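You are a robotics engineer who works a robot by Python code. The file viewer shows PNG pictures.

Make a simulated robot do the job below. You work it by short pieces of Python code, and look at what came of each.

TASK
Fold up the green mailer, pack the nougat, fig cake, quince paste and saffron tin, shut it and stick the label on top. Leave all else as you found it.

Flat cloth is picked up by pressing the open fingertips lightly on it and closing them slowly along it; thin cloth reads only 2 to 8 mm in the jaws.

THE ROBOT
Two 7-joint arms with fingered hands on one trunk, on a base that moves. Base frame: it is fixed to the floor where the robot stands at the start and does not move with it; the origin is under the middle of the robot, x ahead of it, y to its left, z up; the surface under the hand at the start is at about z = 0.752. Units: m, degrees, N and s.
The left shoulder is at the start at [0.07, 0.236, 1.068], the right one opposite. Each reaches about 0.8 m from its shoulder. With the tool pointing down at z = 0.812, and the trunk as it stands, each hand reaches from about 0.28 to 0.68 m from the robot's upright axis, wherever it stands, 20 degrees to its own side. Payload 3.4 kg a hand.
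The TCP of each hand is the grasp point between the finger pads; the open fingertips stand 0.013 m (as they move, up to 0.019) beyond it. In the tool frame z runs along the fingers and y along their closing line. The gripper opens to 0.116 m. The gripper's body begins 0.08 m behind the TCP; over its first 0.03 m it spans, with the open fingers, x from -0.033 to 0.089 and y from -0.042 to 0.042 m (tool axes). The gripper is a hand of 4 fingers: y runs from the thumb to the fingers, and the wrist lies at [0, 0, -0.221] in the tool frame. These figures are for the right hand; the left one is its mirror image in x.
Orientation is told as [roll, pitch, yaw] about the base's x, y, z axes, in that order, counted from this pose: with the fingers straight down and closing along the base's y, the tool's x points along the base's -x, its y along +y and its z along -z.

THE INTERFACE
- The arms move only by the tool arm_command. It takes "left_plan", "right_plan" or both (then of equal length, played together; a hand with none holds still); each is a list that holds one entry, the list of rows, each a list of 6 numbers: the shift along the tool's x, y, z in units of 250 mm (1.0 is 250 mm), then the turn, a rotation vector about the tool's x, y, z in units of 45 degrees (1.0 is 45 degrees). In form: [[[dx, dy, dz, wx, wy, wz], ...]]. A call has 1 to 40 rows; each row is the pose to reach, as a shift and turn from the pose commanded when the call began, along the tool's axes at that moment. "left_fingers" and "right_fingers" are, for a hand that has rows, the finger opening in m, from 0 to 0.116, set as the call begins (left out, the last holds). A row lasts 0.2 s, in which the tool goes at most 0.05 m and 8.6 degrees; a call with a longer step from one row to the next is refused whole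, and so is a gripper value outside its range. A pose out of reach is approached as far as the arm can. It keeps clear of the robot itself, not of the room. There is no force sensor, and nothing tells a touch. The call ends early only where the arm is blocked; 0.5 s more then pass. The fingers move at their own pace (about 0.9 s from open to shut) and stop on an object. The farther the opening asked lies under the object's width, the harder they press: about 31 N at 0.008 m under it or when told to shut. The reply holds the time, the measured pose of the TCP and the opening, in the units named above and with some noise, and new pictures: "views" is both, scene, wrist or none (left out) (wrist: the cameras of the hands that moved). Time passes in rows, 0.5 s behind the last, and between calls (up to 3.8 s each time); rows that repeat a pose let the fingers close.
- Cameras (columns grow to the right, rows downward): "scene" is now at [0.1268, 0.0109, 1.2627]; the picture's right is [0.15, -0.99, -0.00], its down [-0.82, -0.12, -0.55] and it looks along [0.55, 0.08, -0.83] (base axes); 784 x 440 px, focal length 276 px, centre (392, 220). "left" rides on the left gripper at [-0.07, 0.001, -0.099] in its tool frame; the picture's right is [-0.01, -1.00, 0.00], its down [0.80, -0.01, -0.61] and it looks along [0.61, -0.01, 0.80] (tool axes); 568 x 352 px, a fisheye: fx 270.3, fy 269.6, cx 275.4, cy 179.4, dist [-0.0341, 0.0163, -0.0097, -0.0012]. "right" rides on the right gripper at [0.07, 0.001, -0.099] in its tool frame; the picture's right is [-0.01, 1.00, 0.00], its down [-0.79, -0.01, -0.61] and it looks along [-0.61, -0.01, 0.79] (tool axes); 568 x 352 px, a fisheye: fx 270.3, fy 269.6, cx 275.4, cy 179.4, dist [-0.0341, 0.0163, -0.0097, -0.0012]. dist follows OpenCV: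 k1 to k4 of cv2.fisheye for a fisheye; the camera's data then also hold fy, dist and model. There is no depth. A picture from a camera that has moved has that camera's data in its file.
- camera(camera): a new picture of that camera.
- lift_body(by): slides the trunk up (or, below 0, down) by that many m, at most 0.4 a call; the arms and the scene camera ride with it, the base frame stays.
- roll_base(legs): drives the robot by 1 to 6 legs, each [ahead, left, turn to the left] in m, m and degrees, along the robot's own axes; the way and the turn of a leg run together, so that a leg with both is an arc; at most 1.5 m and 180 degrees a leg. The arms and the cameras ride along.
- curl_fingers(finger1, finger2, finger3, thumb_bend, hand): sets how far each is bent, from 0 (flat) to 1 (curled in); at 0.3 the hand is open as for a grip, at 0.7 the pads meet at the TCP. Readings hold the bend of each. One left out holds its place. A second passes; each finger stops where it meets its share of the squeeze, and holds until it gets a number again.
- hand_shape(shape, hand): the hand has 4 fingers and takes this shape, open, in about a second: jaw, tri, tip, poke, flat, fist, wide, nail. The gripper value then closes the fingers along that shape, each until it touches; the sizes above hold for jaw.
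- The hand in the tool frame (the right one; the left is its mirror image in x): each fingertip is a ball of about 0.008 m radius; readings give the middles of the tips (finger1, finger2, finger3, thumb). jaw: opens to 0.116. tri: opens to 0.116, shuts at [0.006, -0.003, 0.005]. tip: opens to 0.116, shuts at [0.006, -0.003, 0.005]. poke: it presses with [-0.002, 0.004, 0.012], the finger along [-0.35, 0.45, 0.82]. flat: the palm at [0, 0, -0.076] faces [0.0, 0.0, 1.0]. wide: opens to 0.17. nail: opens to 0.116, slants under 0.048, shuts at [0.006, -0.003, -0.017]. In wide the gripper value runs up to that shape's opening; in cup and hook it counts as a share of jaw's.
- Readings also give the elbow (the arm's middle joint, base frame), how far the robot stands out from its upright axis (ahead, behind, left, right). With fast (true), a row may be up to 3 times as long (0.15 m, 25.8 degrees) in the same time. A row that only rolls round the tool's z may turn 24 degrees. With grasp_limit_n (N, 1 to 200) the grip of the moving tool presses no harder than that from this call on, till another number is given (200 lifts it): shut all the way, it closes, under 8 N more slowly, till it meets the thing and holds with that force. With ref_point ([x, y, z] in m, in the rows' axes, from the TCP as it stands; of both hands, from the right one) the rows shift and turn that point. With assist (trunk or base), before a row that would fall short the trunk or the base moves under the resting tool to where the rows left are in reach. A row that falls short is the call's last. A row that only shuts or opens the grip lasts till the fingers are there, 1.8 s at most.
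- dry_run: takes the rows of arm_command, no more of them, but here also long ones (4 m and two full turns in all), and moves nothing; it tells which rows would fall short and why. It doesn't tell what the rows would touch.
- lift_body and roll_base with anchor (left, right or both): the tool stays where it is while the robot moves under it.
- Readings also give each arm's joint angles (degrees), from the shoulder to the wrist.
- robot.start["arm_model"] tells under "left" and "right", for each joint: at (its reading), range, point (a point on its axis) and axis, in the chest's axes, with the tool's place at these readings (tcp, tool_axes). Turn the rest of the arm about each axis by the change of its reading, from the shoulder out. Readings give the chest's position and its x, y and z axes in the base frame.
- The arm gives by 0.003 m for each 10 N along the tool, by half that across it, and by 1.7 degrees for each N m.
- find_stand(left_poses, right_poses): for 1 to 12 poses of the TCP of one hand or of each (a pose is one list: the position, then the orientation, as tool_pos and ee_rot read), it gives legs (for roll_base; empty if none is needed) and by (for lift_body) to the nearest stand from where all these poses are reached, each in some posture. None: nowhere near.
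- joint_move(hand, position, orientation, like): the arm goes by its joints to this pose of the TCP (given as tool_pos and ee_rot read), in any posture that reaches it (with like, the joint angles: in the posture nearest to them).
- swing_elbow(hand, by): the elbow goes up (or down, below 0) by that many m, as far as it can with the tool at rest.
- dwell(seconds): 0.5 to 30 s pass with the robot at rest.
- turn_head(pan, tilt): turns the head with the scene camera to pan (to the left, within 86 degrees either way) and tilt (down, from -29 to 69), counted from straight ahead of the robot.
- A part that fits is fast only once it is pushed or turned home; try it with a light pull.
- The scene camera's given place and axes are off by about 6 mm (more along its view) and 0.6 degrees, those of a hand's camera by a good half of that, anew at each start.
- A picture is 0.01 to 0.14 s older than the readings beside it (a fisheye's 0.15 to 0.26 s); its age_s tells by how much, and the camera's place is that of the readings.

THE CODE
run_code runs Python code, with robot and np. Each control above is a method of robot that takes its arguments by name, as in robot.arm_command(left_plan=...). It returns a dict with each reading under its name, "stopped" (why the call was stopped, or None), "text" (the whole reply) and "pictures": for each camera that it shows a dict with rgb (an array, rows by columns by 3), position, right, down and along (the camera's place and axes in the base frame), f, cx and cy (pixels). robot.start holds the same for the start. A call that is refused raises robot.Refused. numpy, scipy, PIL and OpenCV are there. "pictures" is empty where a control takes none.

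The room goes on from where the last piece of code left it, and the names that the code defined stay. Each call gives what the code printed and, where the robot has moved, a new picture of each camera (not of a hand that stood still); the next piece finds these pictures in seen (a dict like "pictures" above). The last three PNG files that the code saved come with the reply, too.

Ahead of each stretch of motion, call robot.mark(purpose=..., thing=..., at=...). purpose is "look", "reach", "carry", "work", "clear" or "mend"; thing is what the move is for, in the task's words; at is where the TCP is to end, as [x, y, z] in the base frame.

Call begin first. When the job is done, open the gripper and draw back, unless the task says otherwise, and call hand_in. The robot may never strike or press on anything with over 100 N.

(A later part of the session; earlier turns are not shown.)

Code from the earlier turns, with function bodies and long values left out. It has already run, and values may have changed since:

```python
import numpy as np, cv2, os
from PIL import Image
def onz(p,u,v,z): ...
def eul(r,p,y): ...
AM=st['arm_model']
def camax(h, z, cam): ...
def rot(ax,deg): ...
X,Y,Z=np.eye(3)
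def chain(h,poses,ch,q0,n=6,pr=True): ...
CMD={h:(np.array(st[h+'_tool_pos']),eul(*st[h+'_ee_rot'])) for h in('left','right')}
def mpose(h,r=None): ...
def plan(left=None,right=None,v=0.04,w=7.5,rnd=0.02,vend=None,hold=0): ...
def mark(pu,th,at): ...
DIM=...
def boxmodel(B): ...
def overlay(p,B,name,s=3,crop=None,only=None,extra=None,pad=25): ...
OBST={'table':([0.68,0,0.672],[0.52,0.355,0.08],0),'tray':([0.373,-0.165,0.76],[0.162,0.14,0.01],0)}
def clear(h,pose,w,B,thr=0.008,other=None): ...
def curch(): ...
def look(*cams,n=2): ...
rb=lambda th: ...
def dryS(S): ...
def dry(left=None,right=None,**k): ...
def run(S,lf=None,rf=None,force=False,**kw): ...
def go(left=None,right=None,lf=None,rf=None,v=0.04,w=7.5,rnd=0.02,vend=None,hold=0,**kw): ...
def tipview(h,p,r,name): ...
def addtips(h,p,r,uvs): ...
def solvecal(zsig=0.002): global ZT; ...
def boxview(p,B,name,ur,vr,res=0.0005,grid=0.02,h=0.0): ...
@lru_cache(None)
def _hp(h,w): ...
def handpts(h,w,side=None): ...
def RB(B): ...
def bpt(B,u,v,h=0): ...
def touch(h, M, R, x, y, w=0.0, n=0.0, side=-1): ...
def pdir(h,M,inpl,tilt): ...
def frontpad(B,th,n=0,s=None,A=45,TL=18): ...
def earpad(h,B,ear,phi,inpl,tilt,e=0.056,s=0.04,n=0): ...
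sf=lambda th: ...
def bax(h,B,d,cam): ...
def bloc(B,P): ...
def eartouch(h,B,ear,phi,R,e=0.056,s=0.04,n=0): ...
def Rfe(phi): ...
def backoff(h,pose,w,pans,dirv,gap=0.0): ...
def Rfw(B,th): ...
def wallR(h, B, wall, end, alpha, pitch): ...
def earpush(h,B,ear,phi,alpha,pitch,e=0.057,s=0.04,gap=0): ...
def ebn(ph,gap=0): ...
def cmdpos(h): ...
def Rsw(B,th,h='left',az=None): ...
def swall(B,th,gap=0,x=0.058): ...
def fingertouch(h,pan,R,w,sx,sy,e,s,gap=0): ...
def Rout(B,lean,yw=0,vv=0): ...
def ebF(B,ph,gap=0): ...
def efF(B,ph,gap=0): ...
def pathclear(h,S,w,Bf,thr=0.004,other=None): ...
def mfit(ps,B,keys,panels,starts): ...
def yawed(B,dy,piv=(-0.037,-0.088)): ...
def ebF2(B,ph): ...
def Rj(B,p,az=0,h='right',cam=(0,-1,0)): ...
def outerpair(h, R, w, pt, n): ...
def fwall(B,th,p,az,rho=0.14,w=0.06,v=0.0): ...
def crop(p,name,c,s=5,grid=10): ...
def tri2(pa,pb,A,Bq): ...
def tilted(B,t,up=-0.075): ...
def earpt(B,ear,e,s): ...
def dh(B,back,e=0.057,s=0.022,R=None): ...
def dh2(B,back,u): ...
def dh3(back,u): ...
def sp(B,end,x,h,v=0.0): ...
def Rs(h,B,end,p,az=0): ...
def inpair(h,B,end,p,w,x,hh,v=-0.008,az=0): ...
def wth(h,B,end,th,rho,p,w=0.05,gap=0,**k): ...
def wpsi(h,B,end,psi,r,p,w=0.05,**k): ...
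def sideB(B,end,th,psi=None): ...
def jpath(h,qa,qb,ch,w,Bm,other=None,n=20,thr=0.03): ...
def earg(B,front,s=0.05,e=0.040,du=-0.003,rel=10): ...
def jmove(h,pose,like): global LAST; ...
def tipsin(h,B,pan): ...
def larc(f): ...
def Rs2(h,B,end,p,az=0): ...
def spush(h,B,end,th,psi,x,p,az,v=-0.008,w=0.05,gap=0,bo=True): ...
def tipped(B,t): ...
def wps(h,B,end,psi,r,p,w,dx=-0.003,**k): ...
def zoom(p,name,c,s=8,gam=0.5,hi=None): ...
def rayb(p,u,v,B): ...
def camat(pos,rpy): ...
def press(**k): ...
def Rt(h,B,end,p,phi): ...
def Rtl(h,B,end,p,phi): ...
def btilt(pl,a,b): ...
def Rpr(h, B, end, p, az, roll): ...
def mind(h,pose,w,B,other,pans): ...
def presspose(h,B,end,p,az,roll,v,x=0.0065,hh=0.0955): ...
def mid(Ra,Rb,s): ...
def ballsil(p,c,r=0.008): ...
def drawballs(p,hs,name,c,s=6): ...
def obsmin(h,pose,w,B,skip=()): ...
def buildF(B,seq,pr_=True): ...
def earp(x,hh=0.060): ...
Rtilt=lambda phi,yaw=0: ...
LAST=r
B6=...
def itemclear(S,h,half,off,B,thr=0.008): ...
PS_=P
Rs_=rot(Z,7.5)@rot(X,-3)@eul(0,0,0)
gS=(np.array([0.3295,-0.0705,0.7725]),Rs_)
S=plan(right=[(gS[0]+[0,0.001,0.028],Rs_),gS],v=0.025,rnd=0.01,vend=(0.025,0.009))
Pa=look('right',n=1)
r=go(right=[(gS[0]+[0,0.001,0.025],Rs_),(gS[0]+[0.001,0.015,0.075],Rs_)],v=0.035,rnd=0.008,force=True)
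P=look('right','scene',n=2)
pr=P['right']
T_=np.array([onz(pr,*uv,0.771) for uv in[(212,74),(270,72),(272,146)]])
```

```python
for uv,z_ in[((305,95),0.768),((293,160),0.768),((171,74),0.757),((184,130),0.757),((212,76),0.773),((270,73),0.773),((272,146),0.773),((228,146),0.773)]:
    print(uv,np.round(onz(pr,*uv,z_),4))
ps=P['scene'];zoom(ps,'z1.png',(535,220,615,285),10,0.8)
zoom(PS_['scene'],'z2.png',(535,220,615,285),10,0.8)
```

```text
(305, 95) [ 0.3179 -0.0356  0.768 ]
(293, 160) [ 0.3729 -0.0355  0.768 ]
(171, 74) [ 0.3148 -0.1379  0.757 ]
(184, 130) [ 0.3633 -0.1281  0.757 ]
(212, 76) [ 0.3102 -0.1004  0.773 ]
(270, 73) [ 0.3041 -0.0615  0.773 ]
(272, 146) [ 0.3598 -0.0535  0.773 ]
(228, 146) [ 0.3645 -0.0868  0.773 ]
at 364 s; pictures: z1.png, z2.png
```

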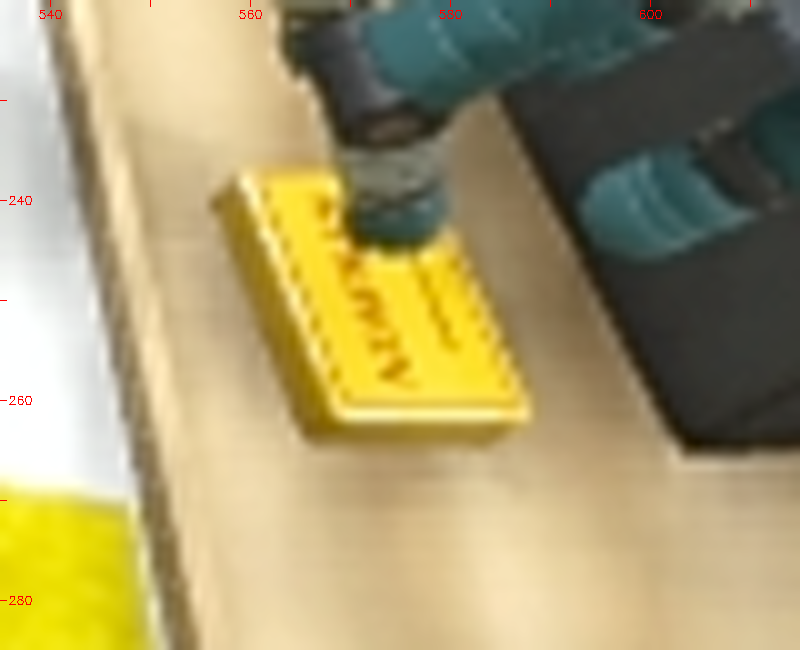

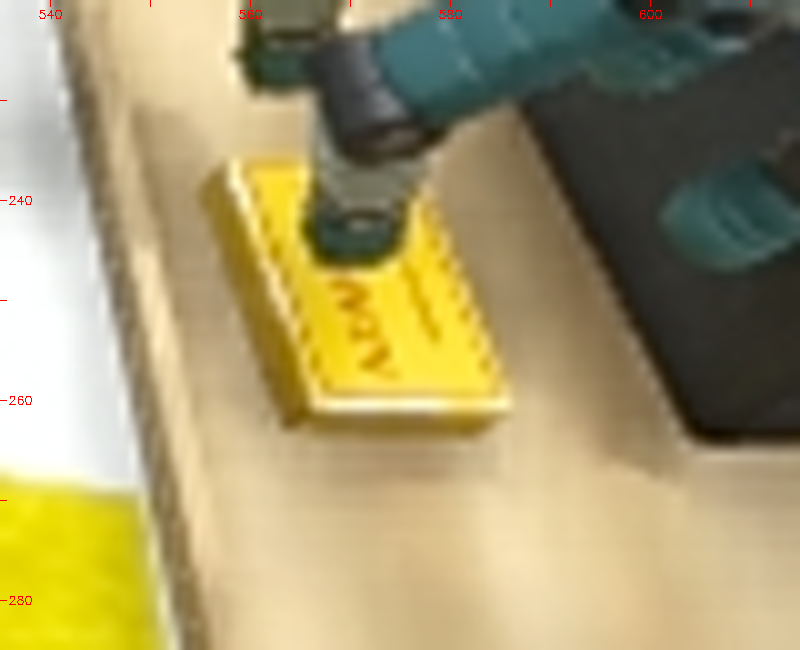

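```python
Rs_=rot(Z,9.5)@rot(X,-3)@eul(0,0,0)
gS=(np.array([0.331,-0.0752,0.7705]),Rs_)
mark('mend','saffron tin: grip it anew',gS[0])
r=go(right=[(gS[0]+[0,0.003,0.045],Rs_),(gS[0]+[0,0.001,0.018],Rs_)],rf=0.044,v=0.025,rnd=0.008,hold=1,force=True)
P=look('right',n=2);pr=P['right']
drawballs(pr,['right'],'z1.png',(60,70,390,260),3)
for uv,z_ in[]: pass
print(r['right_fingertips'])
```

```text
right at [ 0.3307 -0.0723  0.7872] [-2.9, -0.1, 9.6] err mm [-0.3  1.9 -1.3] deg 0.2 w 0.0424 q [61.4, 69.3, -68.4, 111.3, -103.6, 89.9, 121.1]
[[0.0178, 0.0299, 0.0059], [-0.0184, 0.0296, 0.0048], [-0.0192, -0.0304, 0.0056], [0.0183, -0.0301, 0.0053]]
at 366 s; pictures: scene, right, z1.png
```

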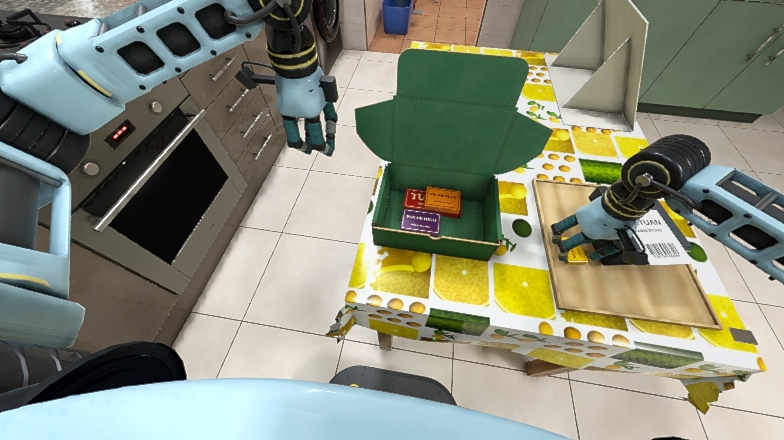

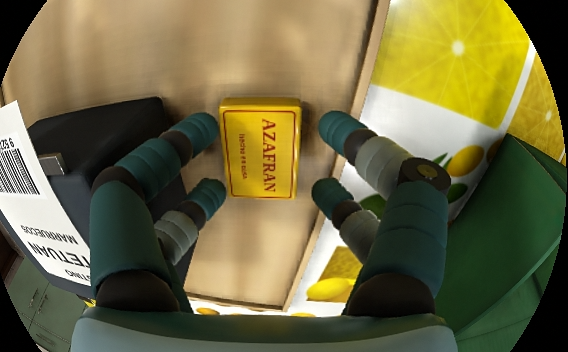

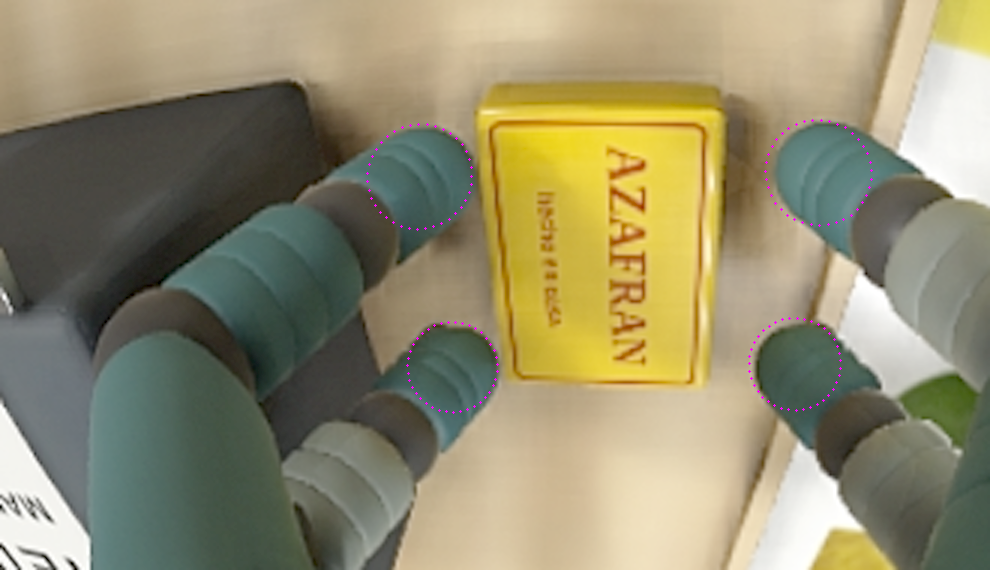

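```python
T_=np.array([onz(pr,*uv,0.7725) for uv in[(219,106),(302,107),(295.5,198),(228,196.5)]]);print(np.round(T_,4),T_.mean(0))
pm,Rm=mpose('right');tips=np.array([pm+Rm@np.array(t) for t in LAST['right_fingertips']]);print(np.round(tips,4))
def sd(a,b,q):
    d=(b-a)[:2];d/=np.linalg.norm(d);return (q-a)[:2]@np.array([-d[1],d[0]])
print('left gaps',[round((sd(T_[1],T_[2],t)-0.008)*1e3,1) for t in tips[:2]],'right gaps',[round((-sd(T_[0],T_[3],t)-0.008)*1e3,1) for t in tips[2:]])
print('rim',[np.round(onz(pr,*uv,0.768),4) for uv in[(353,105),(330,172)]],'disp',[np.round(onz(pr,*uv,0.757),4) for uv in[(161,98),(187,197)]])
```

```text
[[ 0.3102 -0.099   0.7725]
 [ 0.3043 -0.0607  0.7725]
 [ 0.3588 -0.0526  0.7725]
 [ 0.3656 -0.0911  0.7725]] [ 0.33473844 -0.07585748  0.7725    ]
[[ 0.3082 -0.0461  0.7798]
 [ 0.344  -0.0403  0.7809]
 [ 0.3547 -0.0993  0.7832]
 [ 0.3177 -0.1053  0.7834]]
left gaps [np.float64(5.8), np.float64(6.3)] right gaps [np.float64(-1.4), np.float64(-0.8)]
rim [array([ 0.2995, -0.0361,  0.768 ]), array([ 0.3403, -0.0368,  0.768 ])] disp [array([ 0.3158, -0.1364,  0.757 ]), array([ 0.3865, -0.1222,  0.757 ])]
at 366 s; pictures: none, as the robot has not moved
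```

```python
pn=CMD['right'][0]
g=pn+[0.0003,-0.0035,-0.0165]
r=go(right=[(pn+[0.0003,-0.0038,-0.002],Rs_),(g,Rs_)],v=0.007,rnd=0.002,force=True)
Pa=look('right',n=1)
r=go(right=[(g,Rs_)],rf=0.026,v=0.01,hold=1,grasp_limit_n=15,force=True)
print(r['right_fingertips']);g0=mpose('right')[0].copy()
P=look('right',n=1)
Image.fromarray(np.hstack([Pa['right']['rgb'],P['right']['rgb']])).save('z1.png')
```

```text
right at [ 0.3312 -0.075   0.7733] [-3.8, -0.3, 9.9] err mm [-0.1  2.7  1.3] deg 0.9 w 0.0423 q [60.0, 68.9, -69.4, 110.7, -105.9, 88.2, 120.9]
right at [ 0.3312 -0.0753  0.7734] [-3.3, -0.1, 9.7] err mm [-0.1  2.4  1.4] deg 0.4 w 0.0351 q [59.9, 69.0, -69.3, 110.3, -105.3, 87.9, 120.6]
[[0.0186, 0.0269, 0.0042], [-0.0194, 0.0263, 0.0036], [-0.0189, -0.0237, 0.004], [0.018, -0.024, 0.0044]]
at 368 s; pictures: scene, right, z1.png
```

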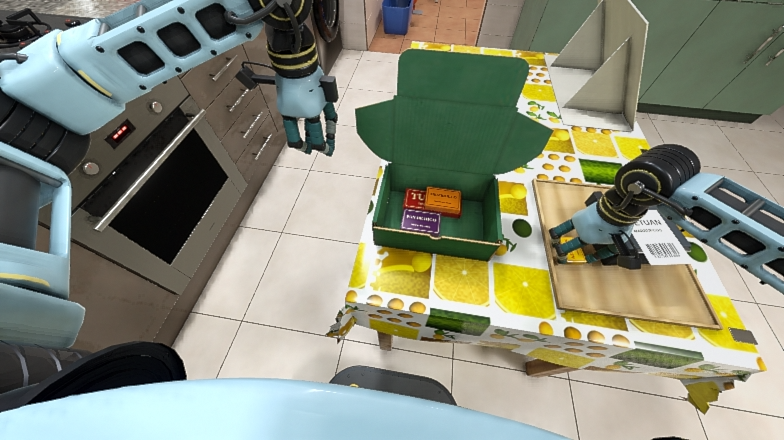

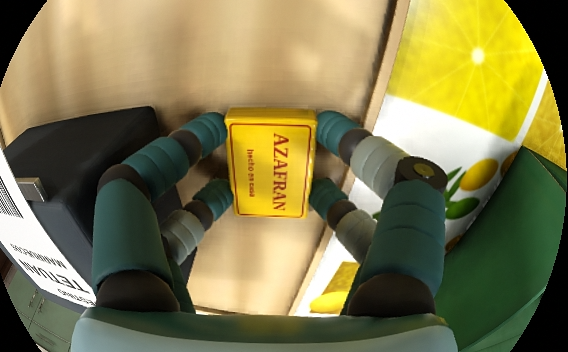

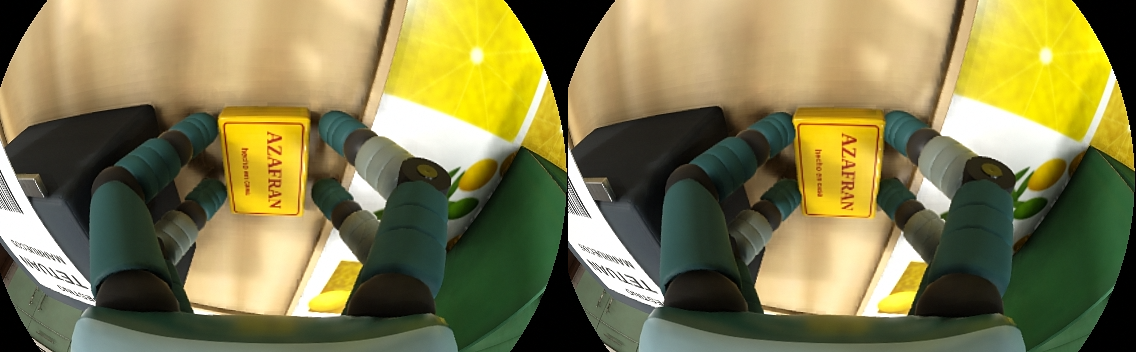

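```python
pn=CMD['right'][0]
mark('carry','saffron tin',bpt(B6,-0.024,-0.015,0.035))
r=go(right=[(pn+[0,0.003,0.008],Rs_),(pn+[0,0.008,0.03],Rs_)],v=0.012,rnd=0.004,force=True)
print(r['right_fingertips'])
P=look('right',n=1)
```

```text
right at [ 0.3314 -0.0688  0.8019] [-3.0, -0.1, 9.6] err mm [ 0.1  0.9 -0.1] deg 0.1 w 0.0355 q [62.5, 68.7, -67.1, 111.9, -102.7, 92.2, 121.8]
[[0.0186, 0.0269, 0.0042], [-0.0194, 0.0263, 0.0036], [-0.0189, -0.0237, 0.004], [0.018, -0.024, 0.0044]]
at 370 s; pictures: scene, right
```

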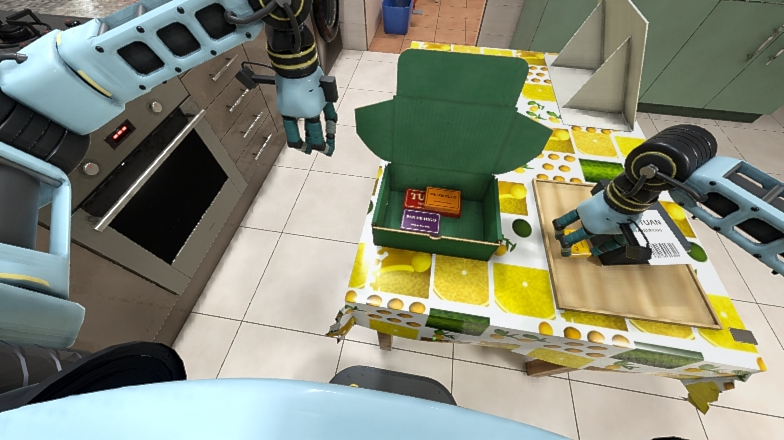

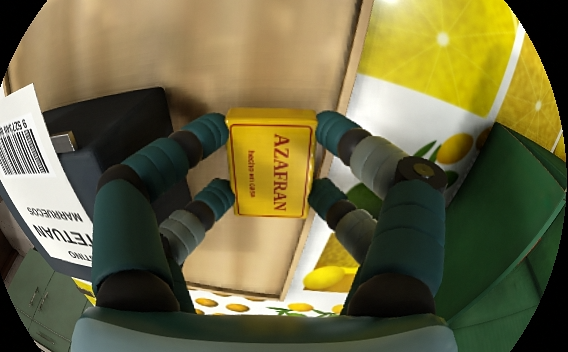

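```python
del OBST['saf']
Rpl=rot(Z,1.5)@rot(X,-3)@eul(0,0,0)
pl_=bpt(B6,-0.021,-0.0175,0.0350)
S=plan(right=[(np.array([0.332,-0.045,0.865]),Rs_),(np.array([0.34,0.05,0.888]),mid(Rs_,Rpl,0.5)),(bpt(B6,-0.005,-0.0175,0.118),Rpl),(bpt(B6,-0.021,-0.0175,0.075),Rpl),(pl_,Rpl)],v=0.04,rnd=0.02,vend=(0.012,0.008))
print(itemclear(S,'right',np.array([0.029,0.02,0.008]),np.array([-0.0035,0,0.009]),B6,0.010))
print([(i,clear('right',q,0.036,B6,0.010)) for i,q in enumerate(S['right']) if clear('right',q,0.036,B6,0.010)])
r=run(S,force=True)
P=look('right',n=2)
Image.fromarray(P['right']['rgb']).resize((1136,704),Image.BICUBIC).save('z1.png')
```

```text
[]
[]
right at [0.347  0.2337 0.7896] [-2.8, -0.2, 1.7] err mm [0.8 1.7 1.1] deg 0.3 w 0.0357 q [76.8, 16.2, -84.7, 89.9, -103.9, 94.0, 161.6]
at 374 s; pictures: scene, right, z1.png
```

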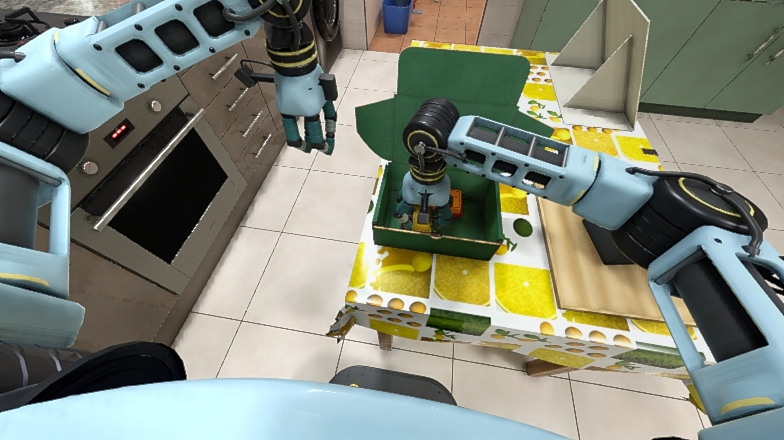

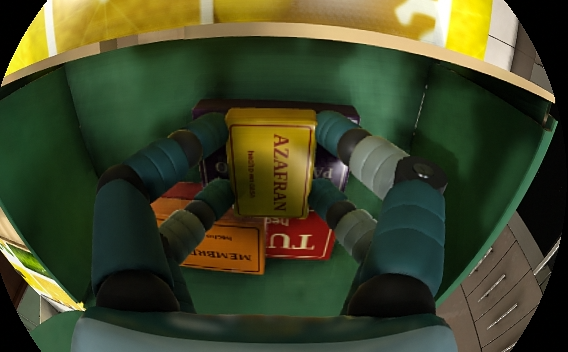

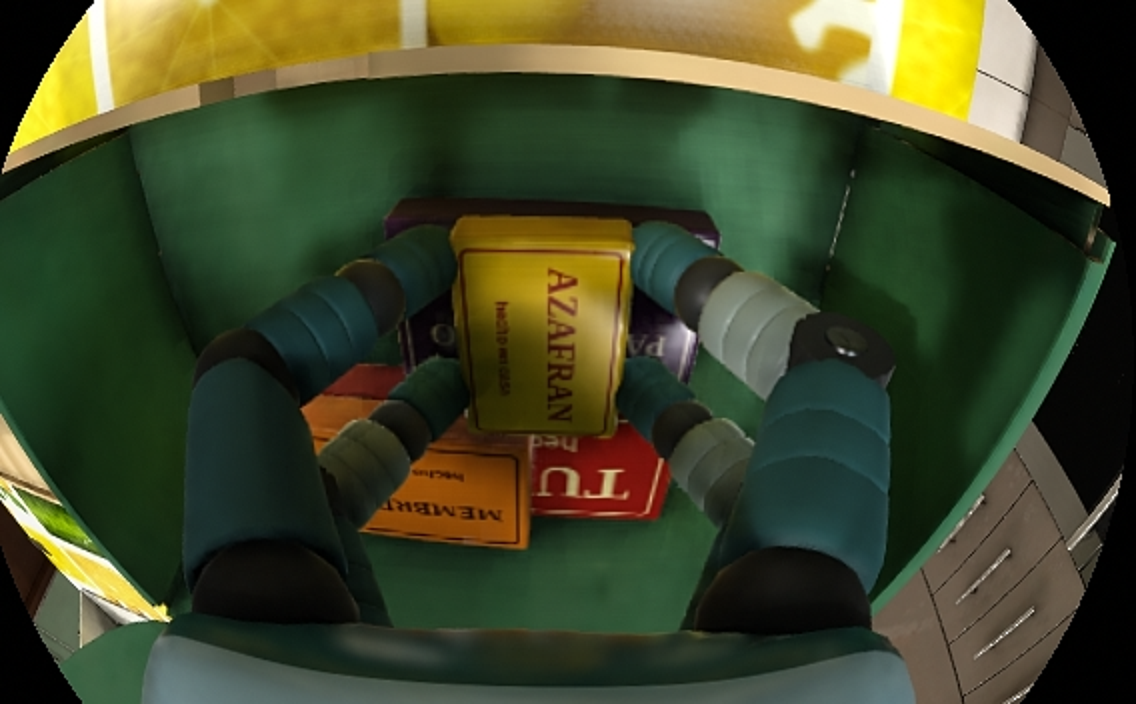

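```python
print(DIM)
B7=dict(B6,tuck=0,dN=0,dF=0)
def frame(B,k): return boxmodel(B)[k][0]
for k in('lid','tuck','dF','dN'): print(k,np.round(RB(B7).T@frame(B7,k)[:3,:3],2).tolist(),np.round(bloc(B7,frame(B7,k)[:3,3]),4))
def tuckpose(B,off=20,out=0.0,d=0.046,uu=0.096):
    M=frame(B,'tuck');dh_=M[:3,0];uh=RB(B)[:,0];a=np.radians(off)
    z=-uh*np.cos(a)-dh_*np.sin(a)
    return (M[:3,3]+dh_*d+uh*uu-z*out-M[:3,2]*0.0008,camax('right',z,-dh_))
TP=[]
for tau,lid in[(0,-6),(30,0),(60,6),(90,10),(115,12)]:
    b=dict(B7,tuck=tau,lid=lid);q=tuckpose(b);TP.append(q);print(tau,np.round(q[0],3),np.round(q[1][:,2],2),clear('right',q,0.002,b,0.015))
preT=tuckpose(B7,out=0.05);print(clear('right',preT,0.04,B7,0.02))
pn,Rpl=CMD['right']
t1=(pn+[0,0,0.045],Rpl);t2=(bpt(B7,0.01,-0.02,0.13),mid(Rpl,preT[1],0.1));t3=(bpt(B7,0.13,0.0,0.24),mid(Rpl,preT[1],0.65));t4=(preT[0]+RB(B7)@[0.012,-0.03,0.004],preT[1])
S=plan(right=[t1,t2,t3,t4,preT],v=0.045,w=8,rnd=0.02)
print([(i,clear('right',q,0.05,B7,0.015)) for i,q in enumerate(S['right']) if clear('right',q,0.05,B7,0.015)])
dry(right=[t1,t2,t3,t4,preT]+TP)
q_=chain('right',[t1,t2,t3,t4,preT]+TP,curch(),LAST['right_joint angles'])
```

```text
{'a': 0.118, 'b': 0.0765, 'Hf': 0.0815, 'Hb': 0.083, 'ae': 0.1155, 'E': 0.072, 'Ho': 0.084, 'br': 0.0065, 'Hi': 0.081, 'L': 0.149, 'al': 0.1065, 'D': 0.075, 'T': 0.075, 'at': 0.103}
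lid [[0.0, -1.0, -0.0], [0.18, 0.0, -0.98], [0.98, 0.0, 0.18]] [0.     0.0826 0.0828]
tuck [[0.0, -1.0, -0.0], [0.18, 0.0, -0.98], [0.98, 0.0, 0.18]] [0.     0.1088 0.2294]
dF [[1.0, -0.0, -0.0], [-0.0, 0.18, -0.98], [0.0, 0.98, 0.18]] [0.1065 0.0826 0.0828]
dN [[-1.0, -0.0, -0.0], [0.0, -0.18, -0.98], [0.0, -0.98, 0.18]] [-0.1065  0.0826  0.0828]
0 [0.482 0.115 1.028] [-0.06  0.94 -0.34] ['tuck:tip -0']
30 [0.438 0.115 1.027] [ 0.15  0.94 -0.31] ['tuck:tip -0']
60 [0.402 0.115 1.008] [ 0.3   0.94 -0.16] ['tuck:tip -0']
90 [0.386 0.115 0.981] [0.34 0.94 0.03] ['tuck:tip -0']
115 [0.387 0.115 0.96 ] [0.28 0.94 0.19] ['lid:mid 12', 'dF:prox 10', 'tuck:tip -0']
[]
[]
36 rows: right hand would fall short: row 34 (row 34: joint 4 at its end (1 is at the shoulder); short by 0.005 m and 287.0 degrees; another posture of the arm reaches the last pose; with assist the robot looks for a place from which the rows are in reach)
[0.346 0.232 0.834] [ 104.   14. -109.   90.  -77.   78.  161.] err 0.000 0.0 elbow [ 0.23 -0.03  1.13]
[0.344 0.201 0.884] [ 110.   27. -107.  103.  -77.   75.  154.] err 0.000 0.0 elbow [ 0.21 -0.09  1.15]
[0.364 0.081 0.993] [ 97.  72. -85. 110. -54.  63.  74.] err 0.000 0.0 elbow [ 0.08 -0.24  1.09]
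[0.455 0.056 1.049] [ 88.  48. -76.  58. -28.  88.  23.] err 0.000 0.0 elbow [ 0.17 -0.17  1.07]
[0.485 0.068 1.045] [ 90.  39. -78.  44. -29.  92.  20.] err 0.000 0.0 elbow [ 0.2  -0.14  1.08]
[0.482 0.115 1.028] [ 88.  39. -78.  53. -28.  83.  21.] err 0.000 0.0 elbow [ 0.2  -0.14  1.07]
[0.438 0.115 1.027] [ 80.  59. -72.  89. -33.  59.  -4.] err 0.000 0.0 elbow [ 0.13 -0.21  1.05]
[0.402 0.115 1.008] [ 61.  72. -62. 108. -27.  40. -46.] err 0.000 0.0 elbow [ 0.07 -0.24  1.03]
[0.386 0.115 0.981] [  37.   71.  -47.  111.  -10.   36. -103.] err 0.000 0.0 elbow [ 0.05 -0.24  1.  ]
[0.387 0.115 0.96 ] [  14.   49.  -19.  103.  -31.   50. -120.] err 0.000 0.0 elbow [ 0.04 -0.19  0.9 ]
at 374 s; pictures: scene
```

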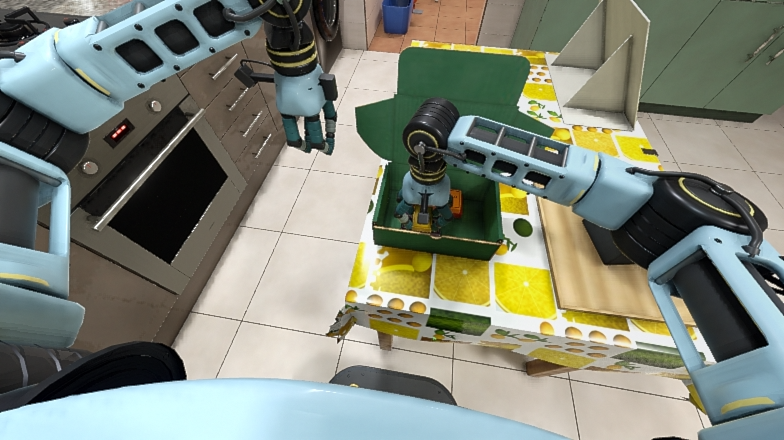

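```python
import inspect
print(B7); print(DIM)
print(CMD)
P=look('scene','right')
print(P.keys() if isinstance(P,dict) else type(P))
```

```text
{'x': 0.36375403811158724, 'y': 0.2110945972500195, 'yaw': -89.84678619832381, 'back': 85.81960383621615, 'lid': -5.984341884009524, 'tuck': 0, 'front': 85.163512623703, 'efN': 90, 'efF': 90, 'ebN': 90, 'oN': 90, 'rN': 80, 'iN': 100, 'ebF': 90, 'oF': 90, 'rF': 83, 'iF': 97, 'pitch': 0, 'z': 0.7535, 'dN': 0, 'dF': 0}
{'a': 0.118, 'b': 0.0765, 'Hf': 0.0815, 'Hb': 0.083, 'ae': 0.1155, 'E': 0.072, 'Ho': 0.084, 'br': 0.0065, 'Hi': 0.081, 'L': 0.149, 'al': 0.1065, 'D': 0.075, 'T': 0.075, 'at': 0.103}
{'left': (array([0.36, 0.43, 0.94]), array([[-7.21644966e-16, -1.00000000e+00,  3.85020421e-17],
       [-1.00000000e+00,  7.21644966e-16,  3.85020421e-17],
       [-3.85020421e-17, -3.85020421e-17, -1.00000000e+00]])), 'right': (array([0.34619794, 0.23204773, 0.7885    ]), array([[-9.99657325e-01, -2.61410737e-02,  1.36999562e-03],
       [-2.61769483e-02,  9.98287329e-01, -5.23180220e-02],
       [ 1.08420217e-19, -5.23359562e-02, -9.98629535e-01]]))}
dict_keys(['scene', 'right'])
at 374 s; pictures: none, as the robot has not moved
```

```python
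print(OBST)
from PIL import Image
Image.fromarray(P['scene']['rgb']).resize((1568,880)).save('s.png')
Image.fromarray(P['right']['rgb']).resize((1136,704)).save('r.png')
```

```text
{'table': ([0.68, 0, 0.672], [0.52, 0.355, 0.08], 0), 'tray': ([0.373, -0.165, 0.76], [0.162, 0.14, 0.01], 0), 'disp': ([0.378, -0.18, 0.796], [0.053, 0.058, 0.04], 11.5), 'drape': ([0.15, 0.36, 0.66], [0.03, 0.021, 0.05], 0), 'label': ([0.35, -0.187, 0.834], [0.059, 0.039, 0.002], 11.3)}
at 374 s; pictures: s.png, r.png
```

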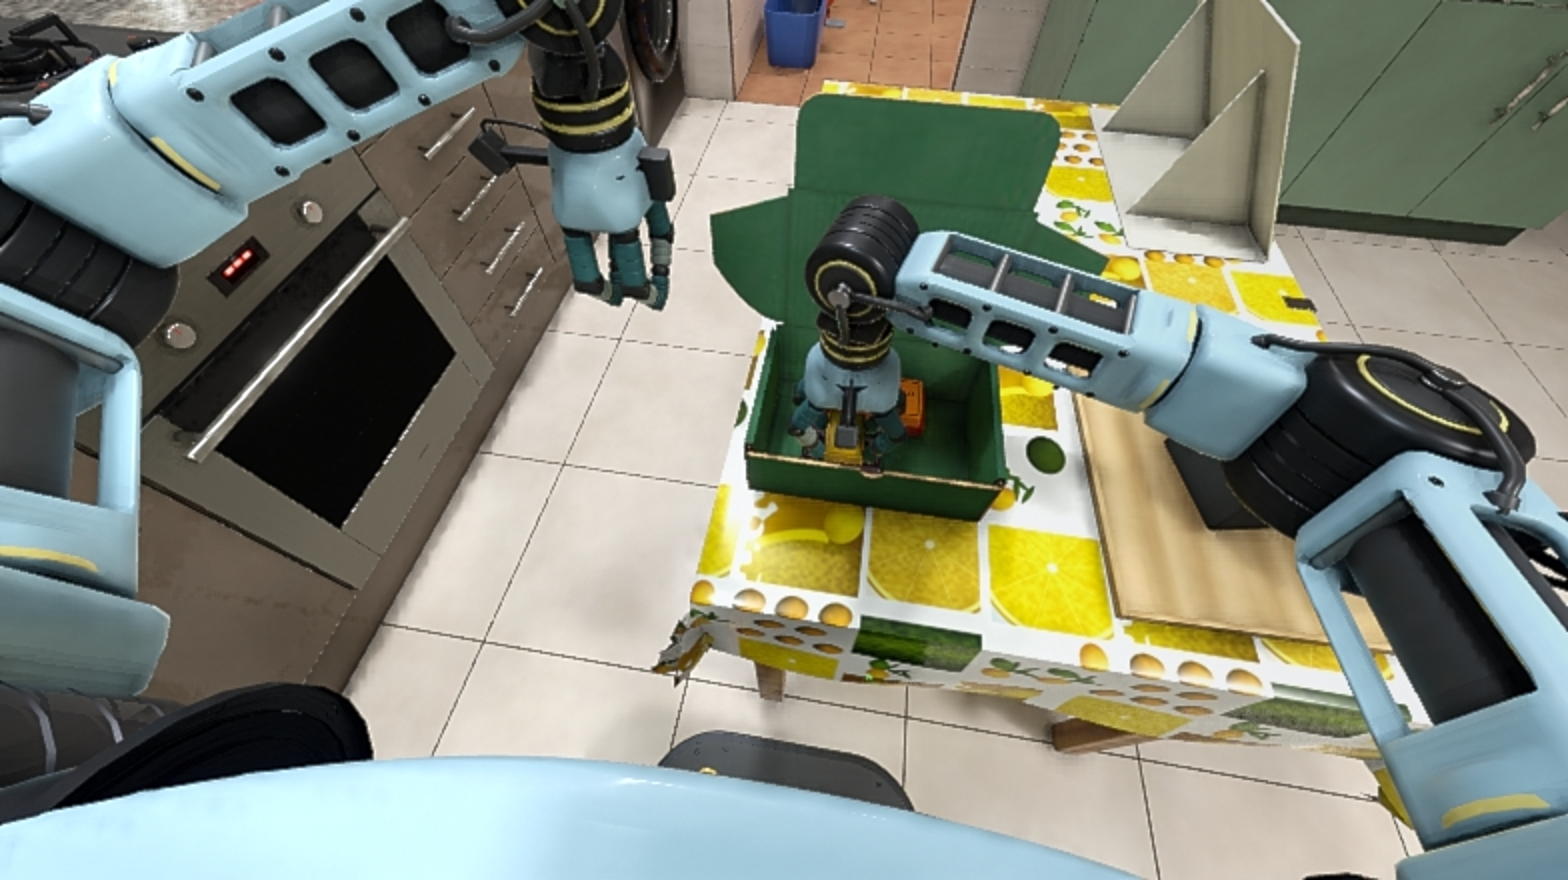

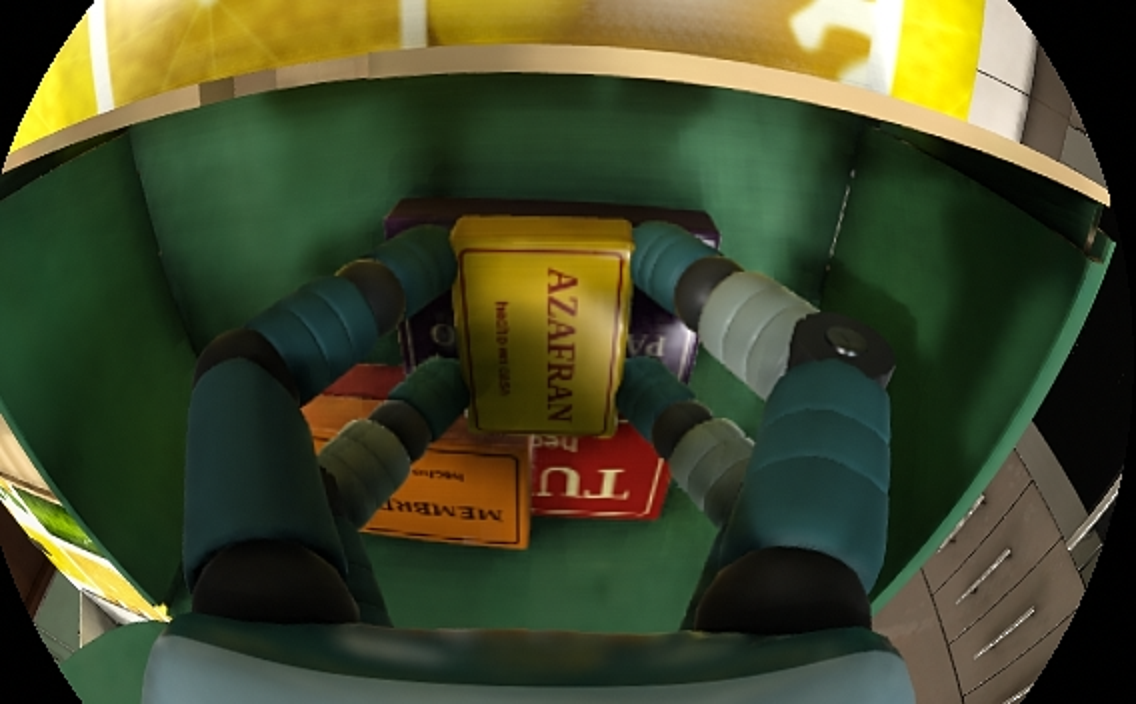

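```python
def pe(p): 
    return np.round(p[0],3),np.round(p[1][:,2],2),np.round(p[1][:,0],2)
for n in ['t1','t2','t3','t4','preT']:
    print(n,pe(globals()[n]))
print([pe(p) for p in TP] if isinstance(TP,list) else TP)
print(AM['right']['range'])
```

```text
t1 (array([0.346, 0.232, 0.834]), array([ 0.  , -0.05, -1.  ]), array([-1.  , -0.03,  0.  ]))
t2 (array([0.344, 0.201, 0.884]), array([ 0.08,  0.06, -1.  ]), array([-0.99, -0.15, -0.09]))
t3 (array([0.364, 0.081, 0.993]), array([ 0.17,  0.71, -0.68]), array([-0.57, -0.49, -0.66]))
t4 (array([0.455, 0.056, 1.049]), array([-0.06,  0.94, -0.34]), array([-0.16, -0.34, -0.92]))
preT (array([0.485, 0.068, 1.045]), array([-0.06,  0.94, -0.34]), array([-0.16, -0.34, -0.92]))
[(array([0.482, 0.115, 1.028]), array([-0.06,  0.94, -0.34]), array([-0.17, -0.34, -0.92])), (array([0.438, 0.115, 1.027]), array([ 0.15,  0.94, -0.31]), array([ 0.41, -0.34, -0.85])), (array([0.402, 0.115, 1.008]), array([ 0.3 ,  0.94, -0.16]), array([ 0.83, -0.34, -0.44])), (array([0.386, 0.115, 0.981]), array([0.34, 0.94, 0.03]), array([ 0.94, -0.34,  0.1 ])), (array([0.387, 0.115, 0.96 ]), array([0.28, 0.94, 0.19]), array([ 0.79, -0.34,  0.51]))]
[[-66.0, 170.0], [-23.0, 147.0], [-147.0, 147.0], [2.0, 144.0], [-164.0, 164.0], [-115.0, 115.0], [-172.0, 172.0]]
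at 374 s; pictures: none, as the robot has not moved
```

```python
ch=curch();q0=LAST['right_joint angles']
def tp(tau,lid,off=20,uu=0.089,d=0.046,out=0): return tuckpose({**B7,'tuck':tau,'lid':lid},off,out,d,uu)
for off in (20,30,10):
    print('off',off)
    seq=[t1,t2,t3,t4,tp(0,-6,off,out=0.05),tp(0,-6,off),tp(30,-2,off),tp(60,2,off),tp(90,6,off),tp(105,8,off),tp(115,10,off)]
    chain('right',seq,ch,q0)
print([ (np.round(p[0],3)) for p in TP])
for tau,l in((0,-6),(30,0),(60,5),(90,10),(115,14)): print(tau,l,np.round(tp(tau,l,20,0.096)[0],3))
```

```text
off 20
[0.346 0.232 0.834] [ 104.   14. -109.   90.  -77.   78.  161.] err 0.000 0.0 elbow [ 0.23 -0.03  1.13]
[0.344 0.201 0.884] [ 110.   27. -107.  103.  -77.   75.  154.] err 0.000 0.0 elbow [ 0.21 -0.09  1.15]
[0.364 0.081 0.993] [ 97.  72. -85. 110. -54.  63.  74.] err 0.000 0.0 elbow [ 0.08 -0.24  1.09]
[0.455 0.056 1.049] [ 88.  48. -76.  58. -28.  88.  23.] err 0.000 0.0 elbow [ 0.17 -0.17  1.07]
[0.485 0.075 1.045] [ 90.  38. -77.  45. -29.  91.  20.] err 0.000 0.0 elbow [ 0.2  -0.14  1.08]
[0.482 0.122 1.028] [ 88.  38. -78.  54. -29.  82.  22.] err 0.000 0.0 elbow [ 0.2  -0.14  1.07]
[0.445 0.122 1.027] [ 80.  57. -72.  86. -34.  59.  -2.] err 0.000 0.0 elbow [ 0.14 -0.2   1.05]
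[0.414 0.122 1.01 ] [ 64.  68. -63. 105. -30.  41. -39.] err 0.000 0.0 elbow [ 0.08 -0.23  1.03]
[0.396 0.122 0.985] [ 39.  69. -47. 110. -16.  35. -93.] err 0.000 0.0 elbow [ 0.06 -0.24  0.99]
[0.393 0.122 0.971] [  27.   63.  -37.  107.  -16.   39. -114.] err 0.000 0.0 elbow [ 0.05 -0.22  0.95]
[0.392 0.122 0.962] [  14.   45.  -16.  104.  -38.   50. -113.] err 0.000 0.0 elbow [ 0.04 -0.18  0.88]
off 30
[0.346 0.232 0.834] [ 104.   14. -109.   90.  -77.   78.  161.] err 0.000 0.0 elbow [ 0.23 -0.03  1.13]
[0.344 0.201 0.884] [ 110.   27. -107.  103.  -77.   75.  154.] err 0.000 0.0 elbow [ 0.21 -0.09  1.15]
[0.364 0.081 0.993] [ 97.  72. -85. 110. -54.  63.  74.] err 0.000 0.0 elbow [ 0.08 -0.24  1.09]
[0.455 0.056 1.049] [ 88.  48. -76.  58. -28.  88.  23.] err 0.000 0.0 elbow [ 0.17 -0.17  1.07]
[0.486 0.079 1.053] [ 97.  33. -83.  39. -34.  96.  22.] err 0.000 0.0 elbow [ 0.21 -0.12  1.1 ]
[0.482 0.122 1.028] [ 94.  35. -84.  50. -34.  86.  24.] err 0.000 0.0 elbow [ 0.21 -0.12  1.09]
[0.445 0.122 1.027] [ 89.  58. -79.  91. -43.  57.   8.] err 0.000 0.0 elbow [ 0.13 -0.21  1.07]
[0.414 0.122 1.01 ] [ 74.  73. -73. 114. -43.  31. -24.] err 0.000 0.0 elbow [ 0.07 -0.24  1.05]
[0.396 0.122 0.985] [ 32.  73. -44. 119. -11.  20. -98.] err 0.000 0.0 elbow [ 0.04 -0.25  1.  ]
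[0.393 0.122 0.971] [  10.   56.  -20.  115.  -26.   29. -110.] err 0.000 0.0 elbow [ 0.02 -0.21  0.92]
[0.392 0.122 0.962] [   4.   37.   -8.  110.  -45.   43. -112.] err 0.000 0.0 elbow [ 0.01 -0.15  0.85]
off 10
[0.346 0.232 0.834] [ 104.   14. -109.   90.  -77.   78.  161.] err 0.000 0.0 elbow [ 0.23 -0.03  1.13]
[0.344 0.201 0.884] [ 110.   27. -107.  103.  -77.   75.  154.] err 0.000 0.0 elbow [ 0.21 -0.09  1.15]
[0.364 0.081 0.993] [ 97.  72. -85. 110. -54.  63.  74.] err 0.000 0.0 elbow [ 0.08 -0.24  1.09]
[0.455 0.056 1.049] [ 88.  48. -76.  58. -28.  88.  23.] err 0.000 0.0 elbow [ 0.17 -0.17  1.07]
[0.483 0.073 1.037] [ 83.  42. -74.  49. -22.  86.  16.] err 0.000 0.0 elbow [ 0.19 -0.15  1.05]
[0.482 0.122 1.028] [ 82.  41. -74.  57. -22.  78.  18.] err 0.000 0.0 elbow [ 0.19 -0.15  1.05]
[0.445 0.122 1.027] [ 73.  54. -67.  81. -25.  64. -11.] err 0.000 0.0 elbow [ 0.14 -0.2   1.03]
[0.414 0.122 1.01 ] [ 60.  62. -58.  95. -24.  54. -47.] err 0.000 0.0 elbow [ 0.1  -0.22  1.01]
[0.396 0.122 0.985] [ 44.  63. -48. 100. -21.  51. -89.] err 0.000 0.0 elbow [ 0.08 -0.22  0.98]
[0.393 0.122 0.971] [  37.   60.  -43.   98.  -21.   53. -108.] err 0.000 0.0 elbow [ 0.08 -0.22  0.96]
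[0.392 0.122 0.962] [  29.   53.  -32.   96.  -29.   57. -117.] err 0.000 0.0 elbow [ 0.07 -0.2   0.93]
[array([0.482, 0.115, 1.028]), array([0.438, 0.115, 1.027]), array([0.402, 0.115, 1.008]), array([0.386, 0.115, 0.981]), array([0.387, 0.115, 0.96 ])]
0 -6 [0.482 0.115 1.028]
30 0 [0.438 0.115 1.027]
60 5 [0.405 0.115 1.008]
90 10 [0.386 0.115 0.981]
115 14 [0.383 0.115 0.957]
at 374 s; pictures: none, as the robot has not moved
```

```python
p0,Rr0=CMD['right']
mark('carry','saffron tin',list(p0-[0,0,0.0015]))
go(right=[(p0-[0,0,0.0015],Rr0)],v=0.01,quiet=True)
p1=CMD['right'][0]
mark('clear','saffron tin',[0.346,0.232,0.834])
S={'right':[(p1,Rr0)]*2+plan(right=[t1],v=0.025)['right']}
run(S,rf=0.052,grasp_limit_n=200)
P=look('right','scene')
Image.fromarray(P['right']['rgb']).resize((1136,704)).save('r.png')
for off in (12,15,20):
    print(off)
    for tau,l,out,w in((0,-6,0.05,0.035),(0,-6,0,0.035),(0,-6,0,0.003),(30,0,0,0.003),(60,5,0,0.003),(90,10,0,0.003),(110,13,0,0.003)):
        Bx={**B7,'tuck':tau,'lid':l}
        print(tau,clear('right',tp(tau,l,off,out=out),w,Bx,0.015))
```

```text
right at [0.3461 0.2329 0.8331] [-2.8, -0.2, 1.7] err mm [-0.1  0.9 -0.4] deg 0.3 w 0.0525 q [80.4, 16.3, -81.6, 91.2, -100.4, 98.3, 162.4]
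12
0 []
0 []
0 ['tuck:tip 0']
30 ['dF:cam 14', 'tuck:tip 0']
60 ['dF:cam 15', 'tuck:tip 0']
90 ['tuck:tip 0']
110 ['lid:mid 12', 'dF:prox 9', 'tuck:tip 0']
15
0 []
0 []
0 ['tuck:tip 0']
30 ['tuck:tip 0']
60 ['tuck:tip 0']
90 ['tuck:tip 0']
110 ['lid:mid 13', 'dF:prox 11', 'tuck:tip 0']
20
0 []
0 []
0 ['tuck:tip 0']
30 ['tuck:tip 0']
60 ['tuck:tip 0']
90 ['tuck:tip 0']
110 ['lid:tip 14', 'dF:prox 14', 'tuck:tip 0']
at 377 s; pictures: scene, right, r.png
```

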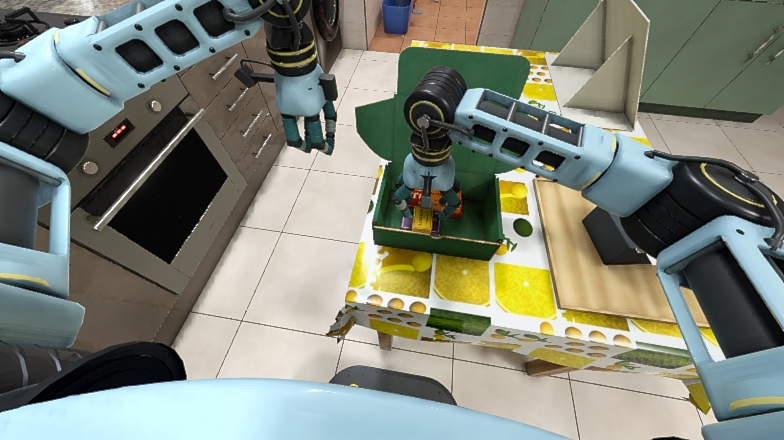

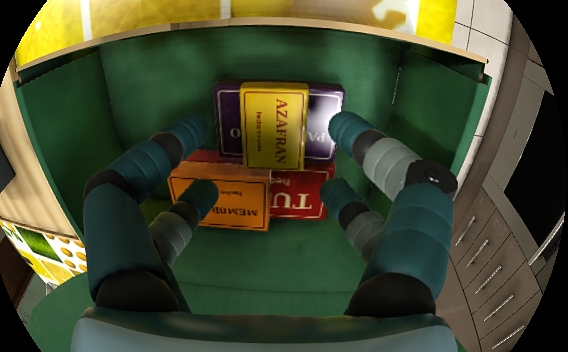

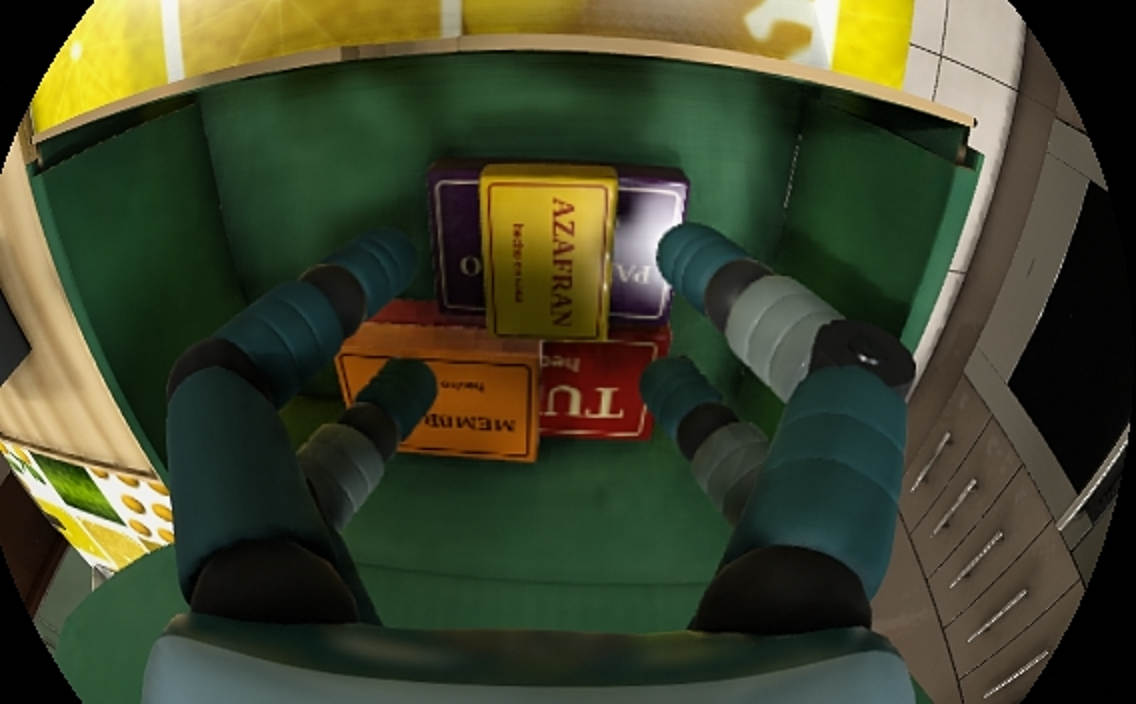

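```python
OFF=13
preT=tp(0,-6,OFF,out=0.05)
t4=(preT[0]+np.array([-0.03,-0.012,0.004]),preT[1])
S=plan(right=[t2,t3,t4,preT],v=0.045,w=8,rnd=0.03)
print(len(S['right']))
for i,p in enumerate(S['right']):
    c=clear('right',p,0.04,B7,0.018,other=('left',CMD['left'],0.0))
    if c: print(i,c)
print(dryS(S))
S2={'right':S['right'][::2]+[preT,tp(0,-6,OFF),tp(15,-3,OFF),tp(30,0,OFF),tp(45,2,OFF),tp(60,5,OFF),tp(75,7,OFF),tp(90,10,OFF),tp(100,12,OFF),tp(110,13,OFF)]}
print(dryS(S2))
```

```text
16
(True, '16 rows: every row is in reach')
(True, '18 rows: every row is in reach')
at 377 s; pictures: scene
```

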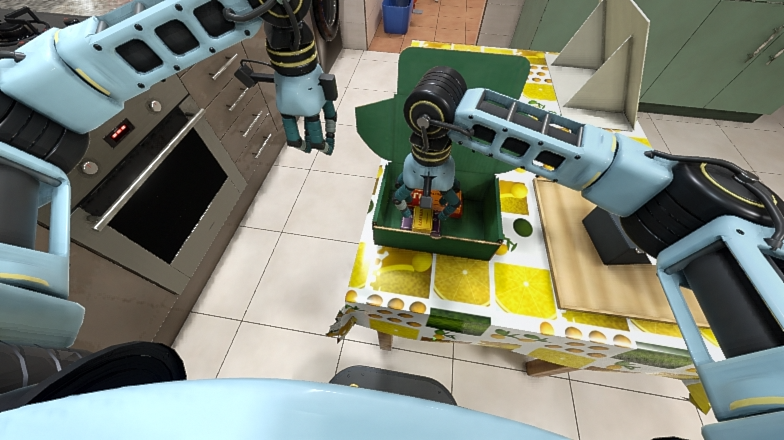

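```python
mark('reach','green mailer (tuck flap)',list(preT[0]))
run(S,rf=0.04)
P=look('right','scene')
overlay(P['scene'],B7,'s.png',s=4)
overlay(P['right'],B7,'r.png',s=2,crop=(0,0,568,352),only=['lid','tuck','dF','back','dN'])
```

```text
right at [0.486  0.0742 1.0381] [39.0, -73.6, 52.5] err mm [ 2.1  0.5 -1. ] deg 0.2 w 0.0398 q [72.7, 35.6, -43.1, 49.2, -48.0, 93.4, 26.2]
at 381 s; pictures: scene, right, s.png, r.png
```

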